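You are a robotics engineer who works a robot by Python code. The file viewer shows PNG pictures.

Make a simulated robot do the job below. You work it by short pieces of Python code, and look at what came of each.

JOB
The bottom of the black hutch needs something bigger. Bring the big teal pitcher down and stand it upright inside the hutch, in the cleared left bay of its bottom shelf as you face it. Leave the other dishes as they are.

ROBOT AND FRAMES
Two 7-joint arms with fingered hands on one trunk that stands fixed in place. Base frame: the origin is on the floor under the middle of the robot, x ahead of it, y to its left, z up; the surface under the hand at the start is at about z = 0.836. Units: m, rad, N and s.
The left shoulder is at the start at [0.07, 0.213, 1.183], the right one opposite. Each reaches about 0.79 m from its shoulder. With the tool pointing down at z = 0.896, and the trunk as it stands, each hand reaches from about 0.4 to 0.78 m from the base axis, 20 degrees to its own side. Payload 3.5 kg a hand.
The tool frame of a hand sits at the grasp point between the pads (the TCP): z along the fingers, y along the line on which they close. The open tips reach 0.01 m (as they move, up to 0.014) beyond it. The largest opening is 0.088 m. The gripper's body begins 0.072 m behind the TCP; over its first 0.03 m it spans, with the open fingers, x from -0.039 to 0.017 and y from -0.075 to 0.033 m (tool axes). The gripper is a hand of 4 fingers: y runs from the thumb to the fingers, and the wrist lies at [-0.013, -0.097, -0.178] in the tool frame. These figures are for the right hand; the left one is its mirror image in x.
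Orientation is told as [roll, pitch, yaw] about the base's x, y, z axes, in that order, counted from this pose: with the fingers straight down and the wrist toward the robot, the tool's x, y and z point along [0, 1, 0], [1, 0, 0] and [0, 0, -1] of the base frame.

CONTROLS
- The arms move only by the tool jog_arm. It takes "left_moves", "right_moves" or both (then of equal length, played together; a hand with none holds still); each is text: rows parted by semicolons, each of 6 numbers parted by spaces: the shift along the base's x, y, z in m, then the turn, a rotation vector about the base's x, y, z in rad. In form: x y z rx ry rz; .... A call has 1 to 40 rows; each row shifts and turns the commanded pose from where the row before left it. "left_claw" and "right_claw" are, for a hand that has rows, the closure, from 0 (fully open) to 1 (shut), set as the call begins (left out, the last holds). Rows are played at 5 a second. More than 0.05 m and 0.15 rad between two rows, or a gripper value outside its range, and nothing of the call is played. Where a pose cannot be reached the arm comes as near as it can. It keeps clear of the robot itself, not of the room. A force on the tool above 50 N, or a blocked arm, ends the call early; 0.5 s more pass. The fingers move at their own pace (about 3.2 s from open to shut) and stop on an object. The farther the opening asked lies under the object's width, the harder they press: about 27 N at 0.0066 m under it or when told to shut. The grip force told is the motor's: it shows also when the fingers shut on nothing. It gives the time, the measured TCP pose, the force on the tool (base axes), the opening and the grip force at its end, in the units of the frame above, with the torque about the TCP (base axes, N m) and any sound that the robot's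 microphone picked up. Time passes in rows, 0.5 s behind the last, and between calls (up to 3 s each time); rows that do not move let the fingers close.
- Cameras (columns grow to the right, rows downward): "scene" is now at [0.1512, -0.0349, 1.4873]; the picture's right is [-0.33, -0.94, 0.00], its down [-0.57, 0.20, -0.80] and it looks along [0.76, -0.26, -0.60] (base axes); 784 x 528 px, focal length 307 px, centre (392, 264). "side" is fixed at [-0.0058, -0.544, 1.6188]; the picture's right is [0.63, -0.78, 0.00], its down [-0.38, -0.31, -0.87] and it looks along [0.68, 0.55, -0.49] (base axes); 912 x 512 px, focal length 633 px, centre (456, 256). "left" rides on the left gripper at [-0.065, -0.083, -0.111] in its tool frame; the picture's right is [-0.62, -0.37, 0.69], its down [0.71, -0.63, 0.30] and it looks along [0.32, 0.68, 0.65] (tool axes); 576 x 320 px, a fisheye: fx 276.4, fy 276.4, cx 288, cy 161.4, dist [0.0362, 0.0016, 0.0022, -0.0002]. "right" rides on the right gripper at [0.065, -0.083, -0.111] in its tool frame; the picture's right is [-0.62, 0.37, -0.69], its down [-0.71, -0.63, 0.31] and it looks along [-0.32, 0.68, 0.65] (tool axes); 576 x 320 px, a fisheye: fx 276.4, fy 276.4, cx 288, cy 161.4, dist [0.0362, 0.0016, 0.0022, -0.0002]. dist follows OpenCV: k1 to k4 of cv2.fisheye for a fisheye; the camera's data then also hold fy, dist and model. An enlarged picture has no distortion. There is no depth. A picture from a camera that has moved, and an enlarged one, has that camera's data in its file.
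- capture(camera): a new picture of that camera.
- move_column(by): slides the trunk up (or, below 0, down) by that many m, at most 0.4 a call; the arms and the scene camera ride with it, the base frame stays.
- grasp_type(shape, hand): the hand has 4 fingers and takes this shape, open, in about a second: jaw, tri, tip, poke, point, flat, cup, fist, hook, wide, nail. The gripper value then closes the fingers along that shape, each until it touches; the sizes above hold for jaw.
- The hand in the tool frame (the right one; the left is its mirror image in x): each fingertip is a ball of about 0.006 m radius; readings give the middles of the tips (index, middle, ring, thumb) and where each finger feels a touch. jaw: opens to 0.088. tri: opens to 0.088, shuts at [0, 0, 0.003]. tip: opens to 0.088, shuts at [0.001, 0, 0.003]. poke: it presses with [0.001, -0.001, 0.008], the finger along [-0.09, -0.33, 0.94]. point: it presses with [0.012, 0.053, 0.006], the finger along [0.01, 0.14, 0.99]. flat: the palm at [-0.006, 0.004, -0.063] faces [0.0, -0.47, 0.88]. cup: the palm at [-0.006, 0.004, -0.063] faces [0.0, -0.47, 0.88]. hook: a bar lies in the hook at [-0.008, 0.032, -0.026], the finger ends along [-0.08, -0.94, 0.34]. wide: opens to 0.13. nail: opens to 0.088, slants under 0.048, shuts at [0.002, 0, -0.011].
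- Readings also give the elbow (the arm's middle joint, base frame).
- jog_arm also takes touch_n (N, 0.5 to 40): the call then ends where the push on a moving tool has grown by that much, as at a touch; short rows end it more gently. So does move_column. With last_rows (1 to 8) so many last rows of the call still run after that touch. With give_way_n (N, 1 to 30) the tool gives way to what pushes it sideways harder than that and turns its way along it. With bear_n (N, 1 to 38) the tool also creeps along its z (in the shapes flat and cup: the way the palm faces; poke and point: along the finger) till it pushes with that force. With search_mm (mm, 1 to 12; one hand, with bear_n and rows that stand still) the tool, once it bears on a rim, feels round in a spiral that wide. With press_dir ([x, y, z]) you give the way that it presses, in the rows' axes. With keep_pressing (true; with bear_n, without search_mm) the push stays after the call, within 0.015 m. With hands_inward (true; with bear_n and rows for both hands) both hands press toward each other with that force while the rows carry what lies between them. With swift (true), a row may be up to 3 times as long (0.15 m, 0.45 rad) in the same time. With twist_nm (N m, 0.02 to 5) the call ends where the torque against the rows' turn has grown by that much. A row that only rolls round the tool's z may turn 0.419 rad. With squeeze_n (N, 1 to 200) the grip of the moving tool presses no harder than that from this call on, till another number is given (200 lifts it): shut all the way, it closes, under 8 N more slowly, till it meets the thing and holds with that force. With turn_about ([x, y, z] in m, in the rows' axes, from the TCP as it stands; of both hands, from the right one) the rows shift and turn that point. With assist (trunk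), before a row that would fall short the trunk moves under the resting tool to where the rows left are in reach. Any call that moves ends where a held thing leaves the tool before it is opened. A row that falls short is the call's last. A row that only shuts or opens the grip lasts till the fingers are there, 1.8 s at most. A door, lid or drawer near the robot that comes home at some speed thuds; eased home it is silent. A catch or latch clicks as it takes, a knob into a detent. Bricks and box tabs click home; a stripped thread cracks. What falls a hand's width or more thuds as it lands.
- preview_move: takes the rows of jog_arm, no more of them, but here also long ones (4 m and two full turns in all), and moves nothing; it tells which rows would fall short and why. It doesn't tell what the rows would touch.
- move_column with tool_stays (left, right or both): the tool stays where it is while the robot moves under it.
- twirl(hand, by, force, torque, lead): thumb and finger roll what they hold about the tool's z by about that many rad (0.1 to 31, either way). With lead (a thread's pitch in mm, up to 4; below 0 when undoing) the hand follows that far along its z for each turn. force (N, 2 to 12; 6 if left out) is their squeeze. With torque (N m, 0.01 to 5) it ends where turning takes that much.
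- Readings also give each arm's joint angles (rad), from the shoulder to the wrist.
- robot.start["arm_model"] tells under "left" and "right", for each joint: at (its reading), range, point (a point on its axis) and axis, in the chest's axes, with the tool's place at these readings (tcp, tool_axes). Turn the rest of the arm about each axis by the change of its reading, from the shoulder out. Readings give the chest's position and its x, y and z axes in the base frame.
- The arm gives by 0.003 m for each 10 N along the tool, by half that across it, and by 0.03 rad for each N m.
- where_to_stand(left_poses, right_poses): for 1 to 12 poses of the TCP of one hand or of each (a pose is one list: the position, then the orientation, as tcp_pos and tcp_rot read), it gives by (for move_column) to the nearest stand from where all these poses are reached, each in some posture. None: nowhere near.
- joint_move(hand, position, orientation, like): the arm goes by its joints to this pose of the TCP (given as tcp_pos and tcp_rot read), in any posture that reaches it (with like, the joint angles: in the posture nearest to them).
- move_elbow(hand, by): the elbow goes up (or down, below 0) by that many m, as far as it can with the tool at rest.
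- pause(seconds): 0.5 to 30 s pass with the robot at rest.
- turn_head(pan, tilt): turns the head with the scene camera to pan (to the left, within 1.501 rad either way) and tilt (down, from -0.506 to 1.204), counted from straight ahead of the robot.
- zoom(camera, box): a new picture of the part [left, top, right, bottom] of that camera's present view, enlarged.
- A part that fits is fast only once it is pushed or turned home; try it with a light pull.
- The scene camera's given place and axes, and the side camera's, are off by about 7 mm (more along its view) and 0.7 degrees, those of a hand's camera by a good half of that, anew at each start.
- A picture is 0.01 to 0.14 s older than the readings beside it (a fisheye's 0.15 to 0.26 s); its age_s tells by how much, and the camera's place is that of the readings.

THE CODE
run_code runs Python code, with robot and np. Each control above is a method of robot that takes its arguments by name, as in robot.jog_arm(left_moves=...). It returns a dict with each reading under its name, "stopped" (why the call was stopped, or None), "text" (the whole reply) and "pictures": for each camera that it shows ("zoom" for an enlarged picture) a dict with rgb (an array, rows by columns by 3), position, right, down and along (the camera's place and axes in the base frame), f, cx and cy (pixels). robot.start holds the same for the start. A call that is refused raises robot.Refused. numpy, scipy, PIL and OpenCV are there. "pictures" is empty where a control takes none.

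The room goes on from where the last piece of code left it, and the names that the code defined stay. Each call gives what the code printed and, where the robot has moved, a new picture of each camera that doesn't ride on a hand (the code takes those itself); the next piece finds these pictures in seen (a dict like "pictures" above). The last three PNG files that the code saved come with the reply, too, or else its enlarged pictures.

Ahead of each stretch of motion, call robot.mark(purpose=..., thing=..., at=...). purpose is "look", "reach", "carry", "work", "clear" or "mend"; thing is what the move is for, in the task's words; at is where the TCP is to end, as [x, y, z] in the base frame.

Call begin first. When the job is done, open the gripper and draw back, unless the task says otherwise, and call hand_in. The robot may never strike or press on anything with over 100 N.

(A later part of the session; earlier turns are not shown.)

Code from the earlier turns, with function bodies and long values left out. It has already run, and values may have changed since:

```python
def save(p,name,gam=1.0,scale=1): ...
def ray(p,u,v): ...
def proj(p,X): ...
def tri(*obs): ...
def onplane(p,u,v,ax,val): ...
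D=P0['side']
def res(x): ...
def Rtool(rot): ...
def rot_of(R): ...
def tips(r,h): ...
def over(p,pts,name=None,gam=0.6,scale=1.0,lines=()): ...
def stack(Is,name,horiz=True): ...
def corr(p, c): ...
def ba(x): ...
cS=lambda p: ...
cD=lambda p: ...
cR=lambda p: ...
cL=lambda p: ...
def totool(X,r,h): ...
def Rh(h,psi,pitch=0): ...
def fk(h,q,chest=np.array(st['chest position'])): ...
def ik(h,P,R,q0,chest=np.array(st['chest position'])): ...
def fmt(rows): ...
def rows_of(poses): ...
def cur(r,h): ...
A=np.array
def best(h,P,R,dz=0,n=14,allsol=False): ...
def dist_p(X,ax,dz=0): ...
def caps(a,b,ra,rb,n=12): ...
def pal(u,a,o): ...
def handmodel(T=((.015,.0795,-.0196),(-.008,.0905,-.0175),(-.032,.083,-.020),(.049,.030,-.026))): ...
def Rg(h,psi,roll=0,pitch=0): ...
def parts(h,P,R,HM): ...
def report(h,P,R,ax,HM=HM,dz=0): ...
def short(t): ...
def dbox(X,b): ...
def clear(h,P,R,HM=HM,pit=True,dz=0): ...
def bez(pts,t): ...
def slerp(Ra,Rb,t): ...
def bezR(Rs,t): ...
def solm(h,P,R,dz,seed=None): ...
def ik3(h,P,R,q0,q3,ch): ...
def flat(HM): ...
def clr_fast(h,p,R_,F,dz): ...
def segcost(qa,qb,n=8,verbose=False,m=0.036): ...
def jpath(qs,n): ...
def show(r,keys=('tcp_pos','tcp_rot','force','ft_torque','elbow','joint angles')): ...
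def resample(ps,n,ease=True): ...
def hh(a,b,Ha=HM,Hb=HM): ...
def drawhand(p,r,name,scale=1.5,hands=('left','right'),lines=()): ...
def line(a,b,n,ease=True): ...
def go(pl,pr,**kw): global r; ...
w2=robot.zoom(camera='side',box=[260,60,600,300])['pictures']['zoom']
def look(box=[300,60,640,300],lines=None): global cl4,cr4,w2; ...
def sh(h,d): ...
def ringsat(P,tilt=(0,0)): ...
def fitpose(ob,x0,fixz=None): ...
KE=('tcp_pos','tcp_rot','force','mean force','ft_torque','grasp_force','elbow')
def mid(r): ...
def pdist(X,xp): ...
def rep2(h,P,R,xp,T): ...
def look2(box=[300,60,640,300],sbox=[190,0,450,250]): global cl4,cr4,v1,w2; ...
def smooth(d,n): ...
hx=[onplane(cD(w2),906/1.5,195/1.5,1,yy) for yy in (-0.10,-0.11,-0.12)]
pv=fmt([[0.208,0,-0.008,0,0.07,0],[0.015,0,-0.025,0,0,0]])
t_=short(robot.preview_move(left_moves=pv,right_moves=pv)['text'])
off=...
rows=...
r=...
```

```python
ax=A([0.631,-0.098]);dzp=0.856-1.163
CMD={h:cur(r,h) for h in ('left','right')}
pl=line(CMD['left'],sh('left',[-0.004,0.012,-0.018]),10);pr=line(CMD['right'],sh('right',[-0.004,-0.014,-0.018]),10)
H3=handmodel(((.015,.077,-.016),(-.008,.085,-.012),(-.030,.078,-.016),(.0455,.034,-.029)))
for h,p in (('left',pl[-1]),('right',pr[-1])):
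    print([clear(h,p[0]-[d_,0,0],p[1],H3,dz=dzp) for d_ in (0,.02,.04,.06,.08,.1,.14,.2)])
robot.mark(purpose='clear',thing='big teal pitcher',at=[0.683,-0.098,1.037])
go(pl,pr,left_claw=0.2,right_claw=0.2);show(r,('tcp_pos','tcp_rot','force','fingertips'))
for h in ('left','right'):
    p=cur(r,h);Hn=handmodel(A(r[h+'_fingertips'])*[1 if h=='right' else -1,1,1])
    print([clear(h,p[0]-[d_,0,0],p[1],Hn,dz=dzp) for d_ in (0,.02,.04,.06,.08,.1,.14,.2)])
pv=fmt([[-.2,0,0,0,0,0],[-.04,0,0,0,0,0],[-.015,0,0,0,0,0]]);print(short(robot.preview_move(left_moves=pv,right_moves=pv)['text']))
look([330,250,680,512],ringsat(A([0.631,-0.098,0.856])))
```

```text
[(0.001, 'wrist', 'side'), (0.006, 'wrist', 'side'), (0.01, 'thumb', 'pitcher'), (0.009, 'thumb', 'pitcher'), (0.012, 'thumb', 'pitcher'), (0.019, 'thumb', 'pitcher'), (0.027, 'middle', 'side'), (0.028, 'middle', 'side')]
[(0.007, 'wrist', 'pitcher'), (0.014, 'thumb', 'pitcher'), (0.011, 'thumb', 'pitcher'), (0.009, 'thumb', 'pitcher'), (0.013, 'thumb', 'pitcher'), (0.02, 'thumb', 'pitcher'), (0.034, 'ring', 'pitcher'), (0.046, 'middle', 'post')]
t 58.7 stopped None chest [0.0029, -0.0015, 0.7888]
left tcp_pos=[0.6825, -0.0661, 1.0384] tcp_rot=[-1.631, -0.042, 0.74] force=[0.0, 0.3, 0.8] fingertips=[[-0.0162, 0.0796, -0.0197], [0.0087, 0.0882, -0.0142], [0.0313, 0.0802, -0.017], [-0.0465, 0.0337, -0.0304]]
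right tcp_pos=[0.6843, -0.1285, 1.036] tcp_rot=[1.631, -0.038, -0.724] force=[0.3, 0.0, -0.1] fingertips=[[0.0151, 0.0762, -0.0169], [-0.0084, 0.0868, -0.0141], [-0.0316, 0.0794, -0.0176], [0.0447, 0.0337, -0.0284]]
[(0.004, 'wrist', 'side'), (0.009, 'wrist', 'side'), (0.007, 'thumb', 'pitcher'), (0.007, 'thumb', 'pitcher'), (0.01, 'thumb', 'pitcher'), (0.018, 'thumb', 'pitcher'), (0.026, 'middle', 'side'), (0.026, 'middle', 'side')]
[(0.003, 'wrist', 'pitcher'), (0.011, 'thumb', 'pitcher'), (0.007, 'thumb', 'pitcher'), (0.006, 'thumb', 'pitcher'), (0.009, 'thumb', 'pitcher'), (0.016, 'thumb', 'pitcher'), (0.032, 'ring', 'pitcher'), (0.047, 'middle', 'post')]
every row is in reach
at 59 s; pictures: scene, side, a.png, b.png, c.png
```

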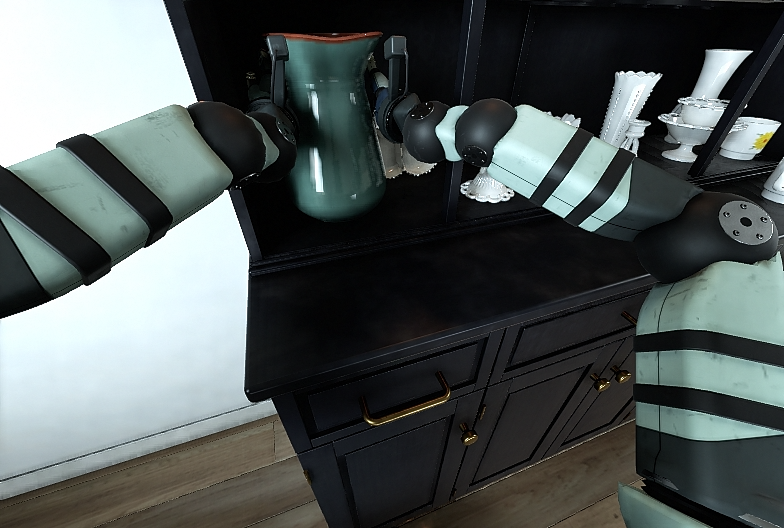

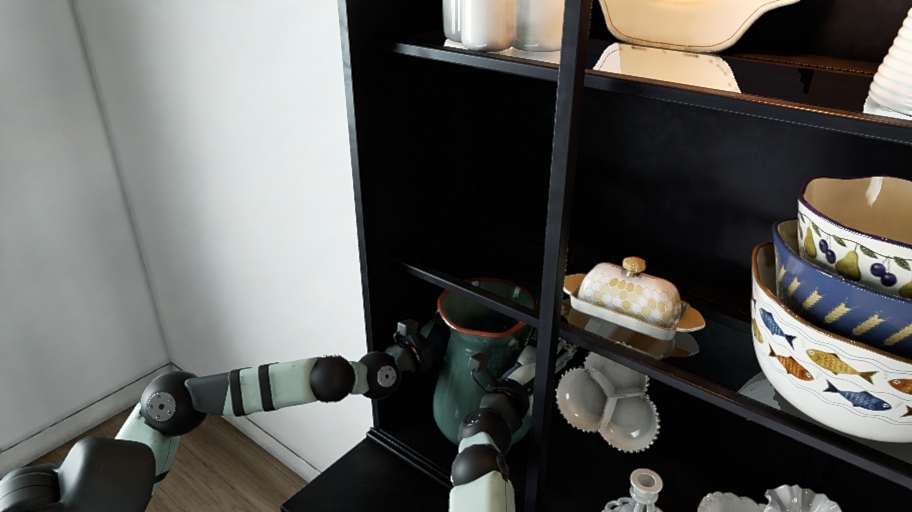

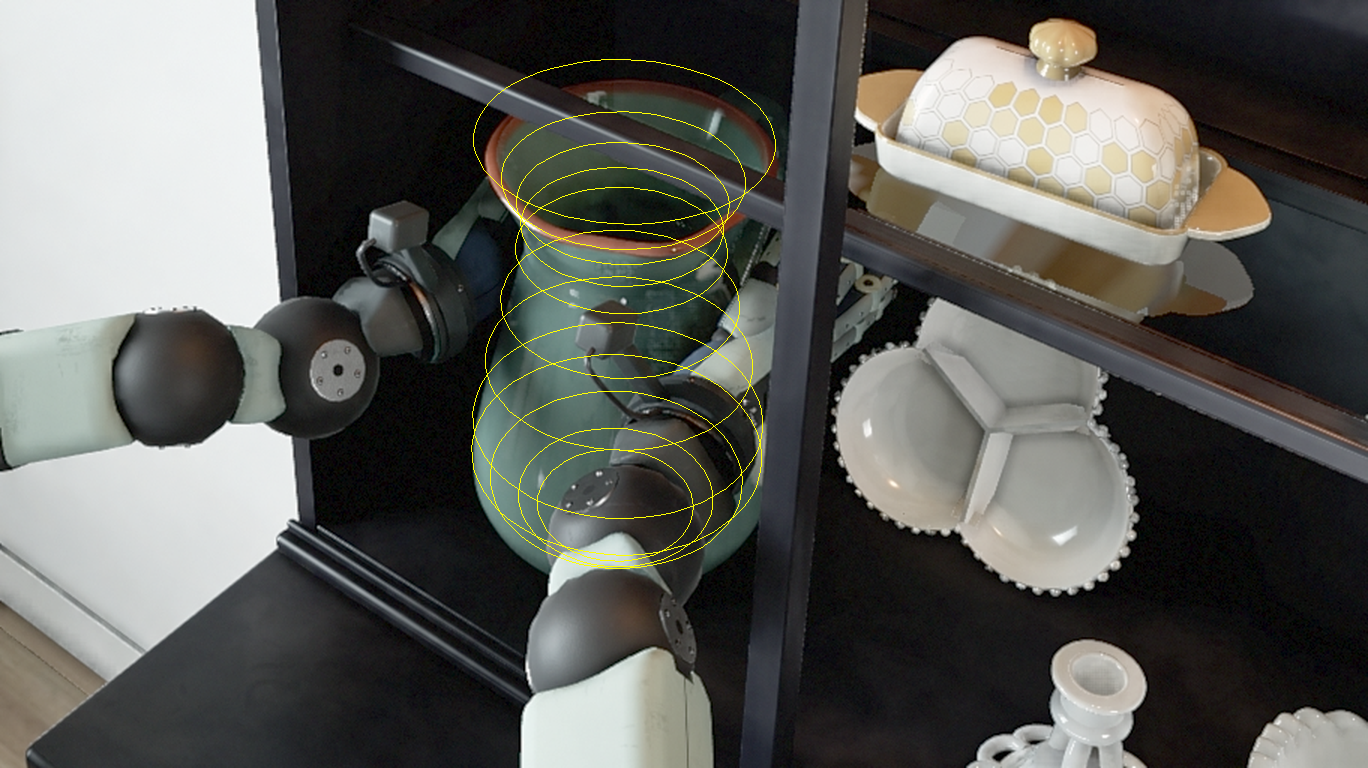

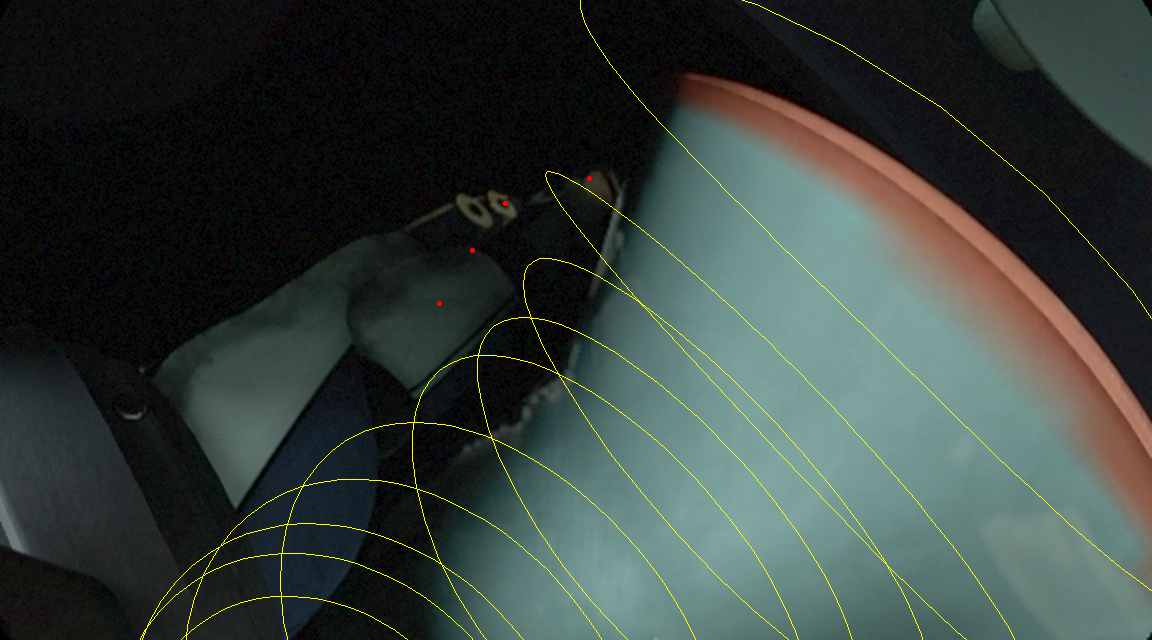

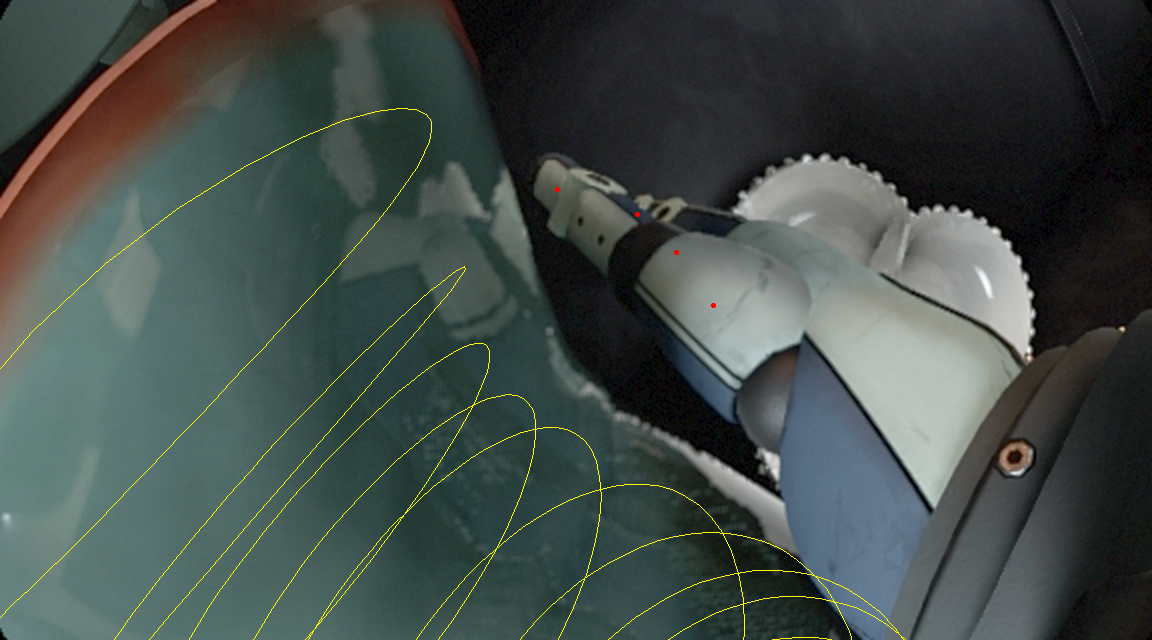

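```python
ax=A([0.627,-0.104])
def way(h,pts,n): 
    P,R=CMD[h];return resample([(P+A(d_),R) for d_ in pts],n)
pl=way('left',[(0,0,0),(-.2,0,0),(-.25,0.004,0.005)],16)
pr=way('right',[(0,0,0),(-.004,-.005,-.002),(-.016,-.010,-.004),(-.08,-.016,-.004),(-.25,-.016,0.007)],16)
print([clear('right',*p,H3,dz=dzp) for p in pr[:8]])
t_=short(robot.preview_move(left_moves=fmt(rows_of(pl)),right_moves=fmt(rows_of(pr)))['text']);print(t_)
robot.mark(purpose='clear',thing='big teal pitcher',at=[0.433,-0.104,1.043])
if t_.startswith('every'):
    go(pl,pr,left_claw=0,right_claw=0);show(r,('tcp_pos','force'))
    L=ringsat(A([0.627,-0.104,0.856]))
    w2=robot.zoom(camera='side',box=[330,230,720,512])['pictures']['zoom'];over(cD(w2),[],'a.png',scale=1.5,lines=L)
    v1=robot.zoom(camera='scene',box=[170,0,560,290])['pictures']['zoom'];over(cS(v1),[],'b.png',scale=1.5,lines=L)
    Dn=robot.capture(camera='side')['pictures']['side']
    save(np.hstack([D['rgb'][:,380:],Dn['rgb'][:,380:]]),'c.png',0.7,1.3)
```

```text
[(0.0, 'wrist', 'pitcher'), (0.005, 'wrist', 'pitcher'), (0.009, 'wrist', 'post'), (0.012, 'wrist', 'post'), (0.015, 'wrist', 'post'), (0.019, 'wrist', 'post'), (0.023, 'thumb', 'pitcher'), (0.027, 'palm', 'post')]
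every row is in reach
t 62.3 stopped None chest [0.0019, -0.0013, 0.7882]
left tcp_pos=[0.4321, -0.0614, 1.043] force=[0.6, 0.5, 0.0]
right tcp_pos=[0.4337, -0.1471, 1.0442] force=[-0.5, 1.1, -0.7]
at 62 s; pictures: scene, side, a.png, b.png, c.png
```

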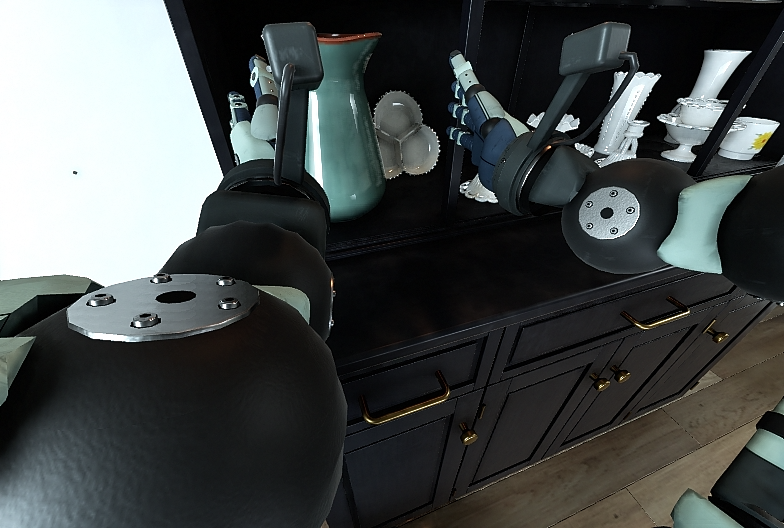

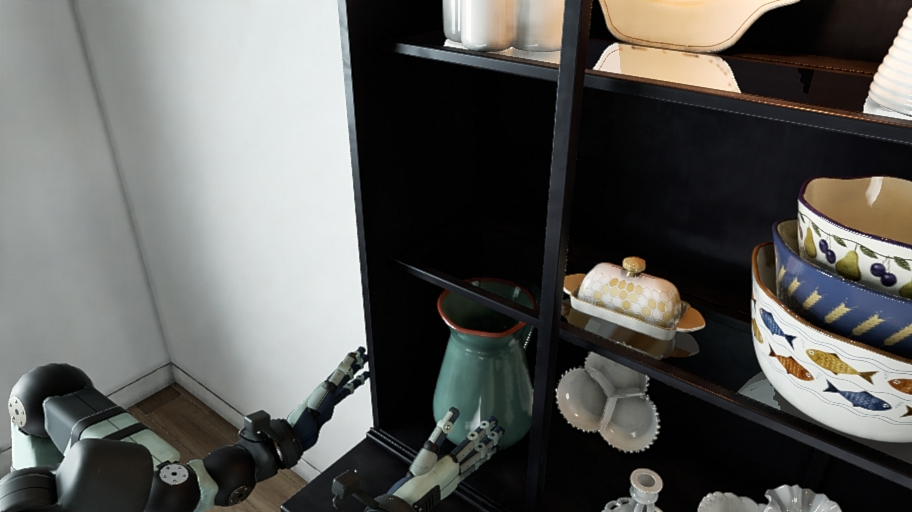

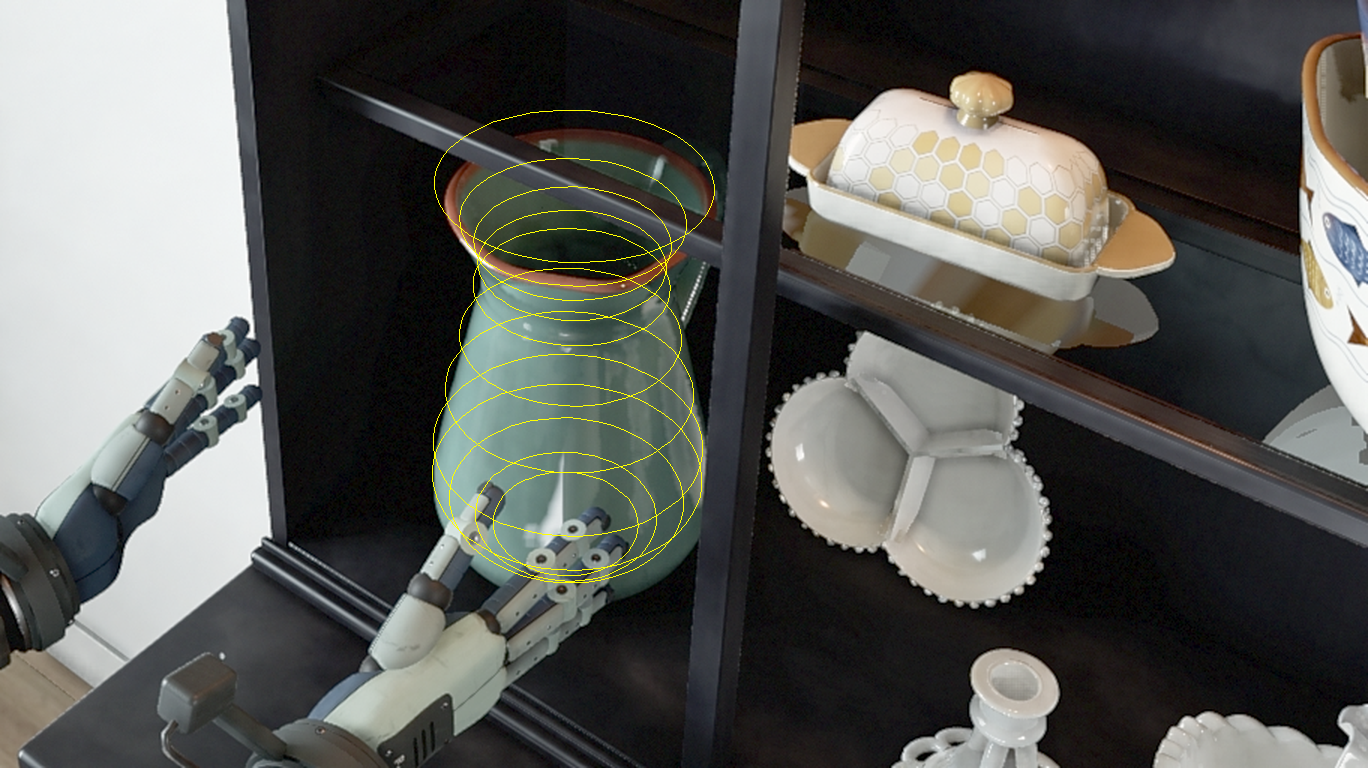

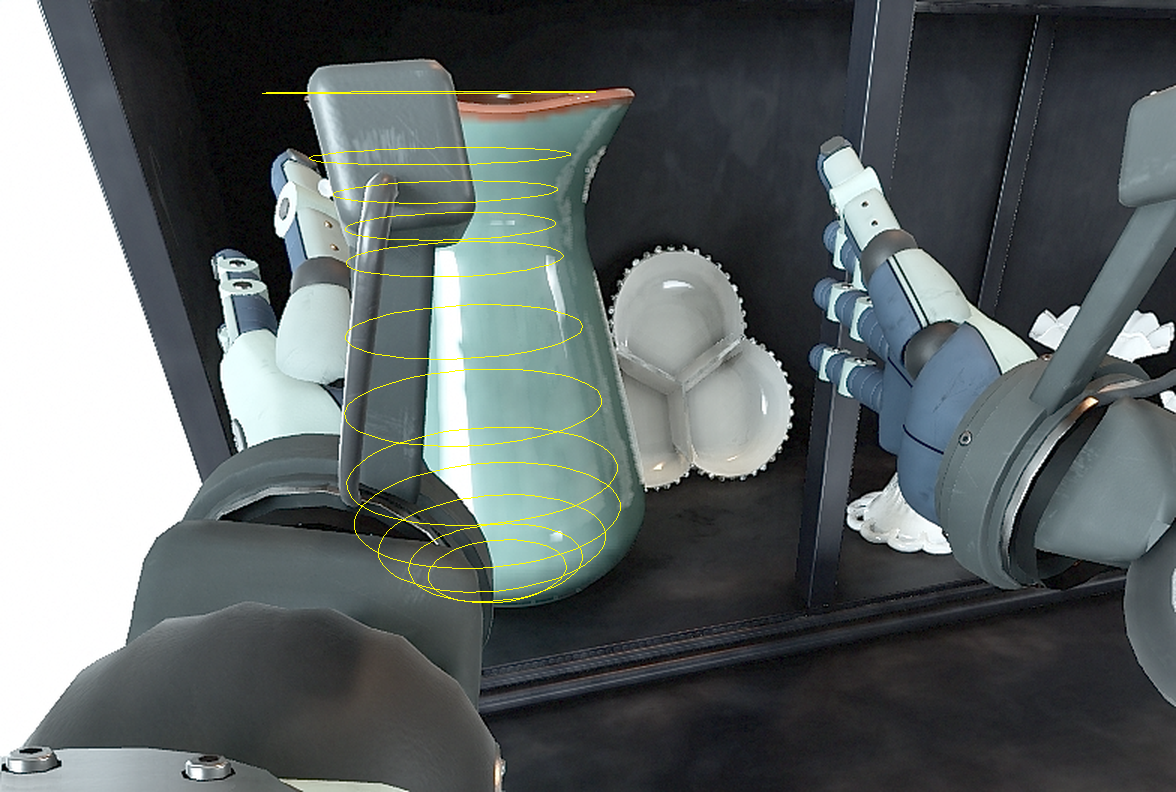

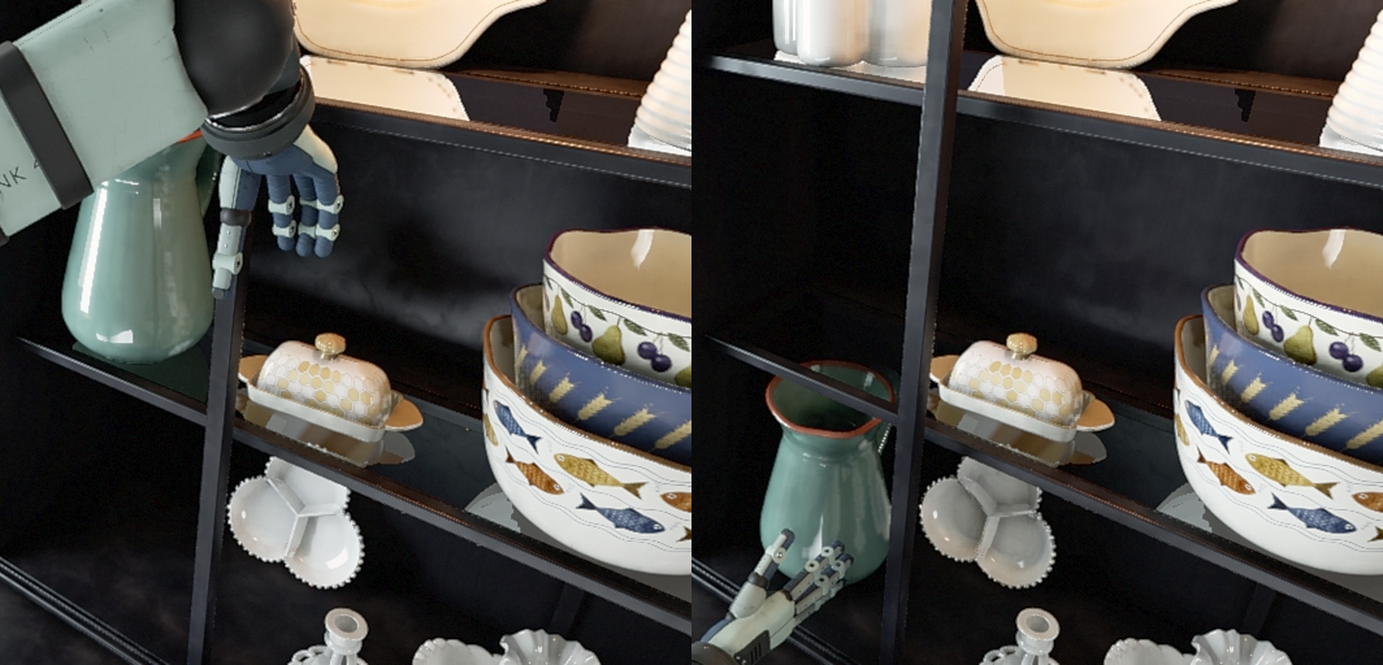

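```python
ax=A([0.6405,-0.0835])
ob=[(cD(w2),u/1.5,v/1.5) for u,v in [(480,295),(460,350),(440,430),(434,490),(445,540),(490,582),(625,597),(665,578),(695,545),(700,420),(683,350)]]
ob+=[(cS(v1),u/1.5,v/1.5) for u,v in [(600,170),(585,220),(595,270),(615,360),(635,450),(643,520),(628,562),(590,590),(530,605)]]
xp,fe=fitpose(ob,[0.628,-0.1,0.856]);print(xp.round(4),np.degrees(xp[3:]),(fe*1000).round(1))
L=ringsat(xp[:3]);over(cD(w2),[],'a.png',scale=1.2,lines=L);over(cS(v1),[],'b.png',scale=1.2,lines=L)
cr4=robot.capture(camera='right')['pictures']['right'];save(cr4,'c.png',0.6,2)
print([float(dist_p(tips(r,h),xp[:2],xp[2]-1.163).min().round(3)) for h in ('left','right')])
```

```text
[ 0.6255 -0.095   0.8563  0.0104  0.0163] [0.59713271 0.93220073] [-0.9  0.8 -1.2 -1.3  0.6 -0.5 -0.7  1.1  0.8 -0.3 -2.3  1.5 -0.8 -0.6
 -2.  -2.9 -1.1  3.9  2.4 -4.   0. ]
[0.114, 0.124]
at 62 s; pictures: a.png, b.png, c.png
```

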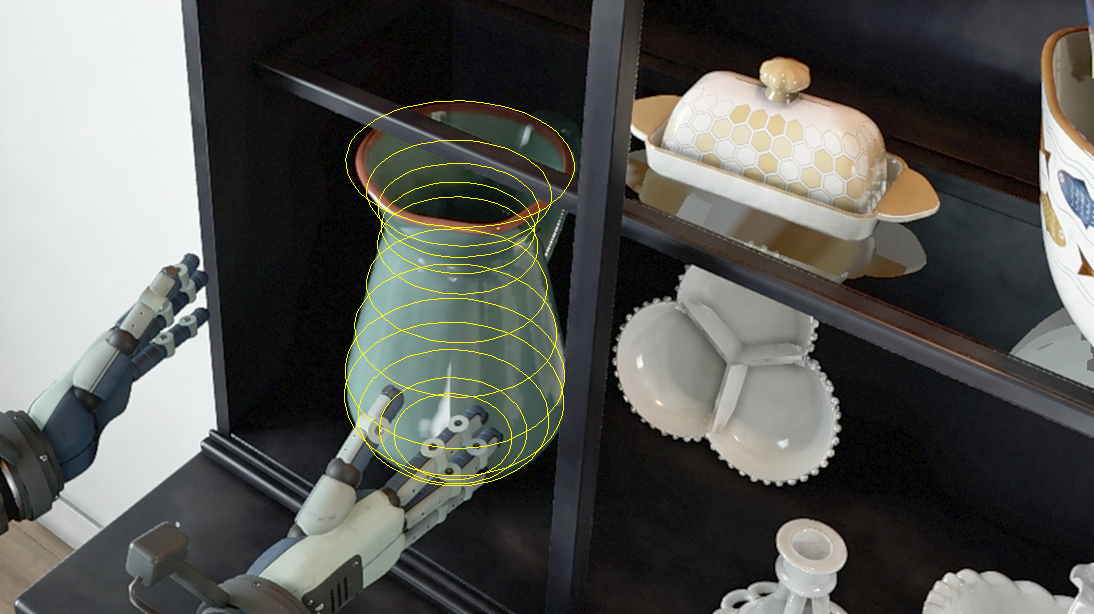

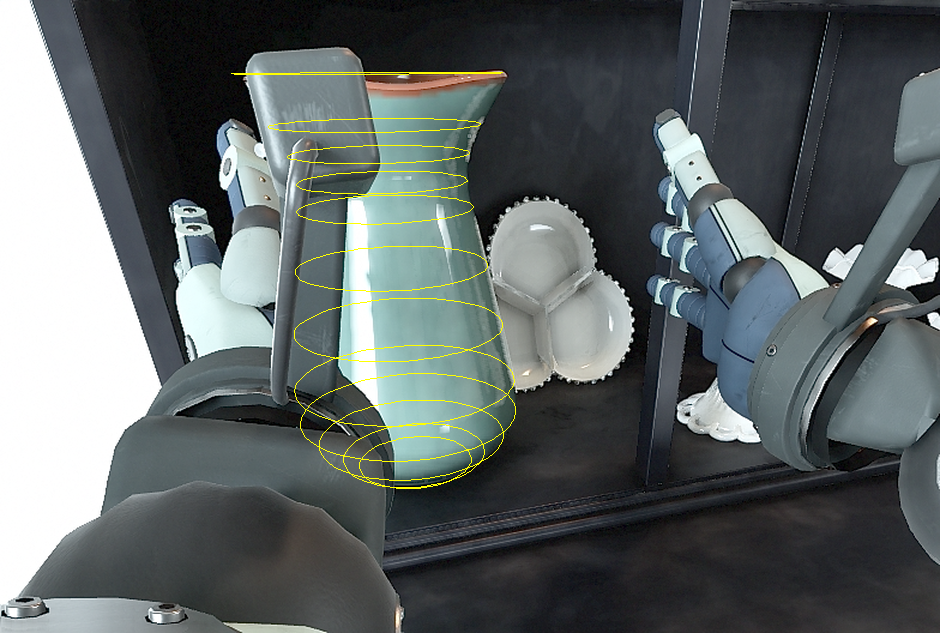

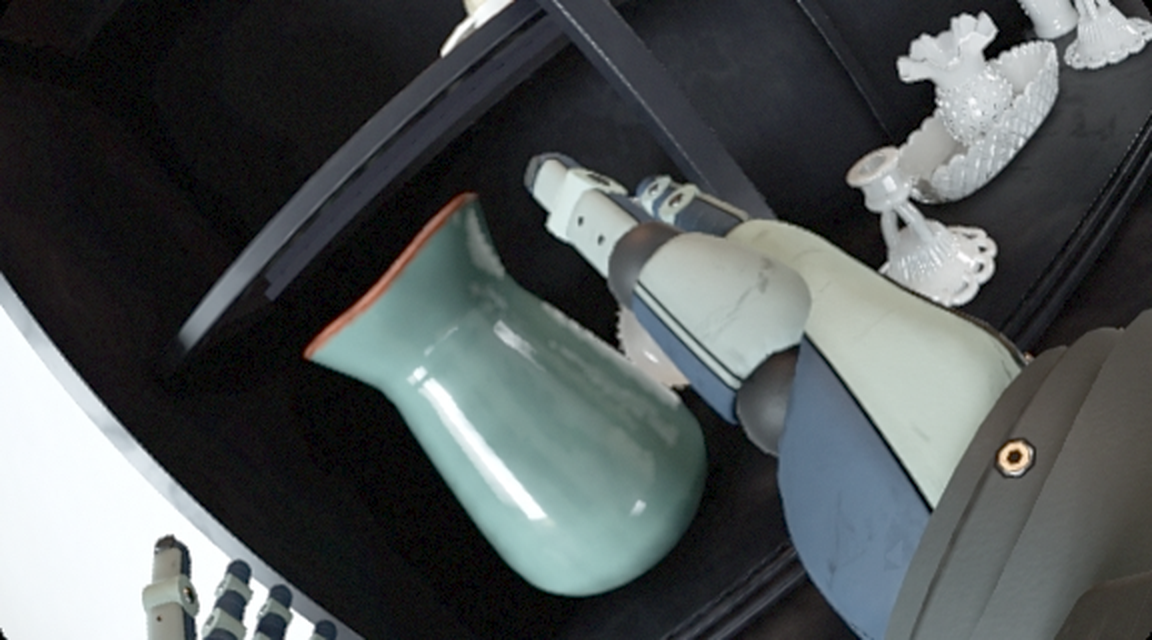

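Request:
hand_in()

```text
Handed in.
```

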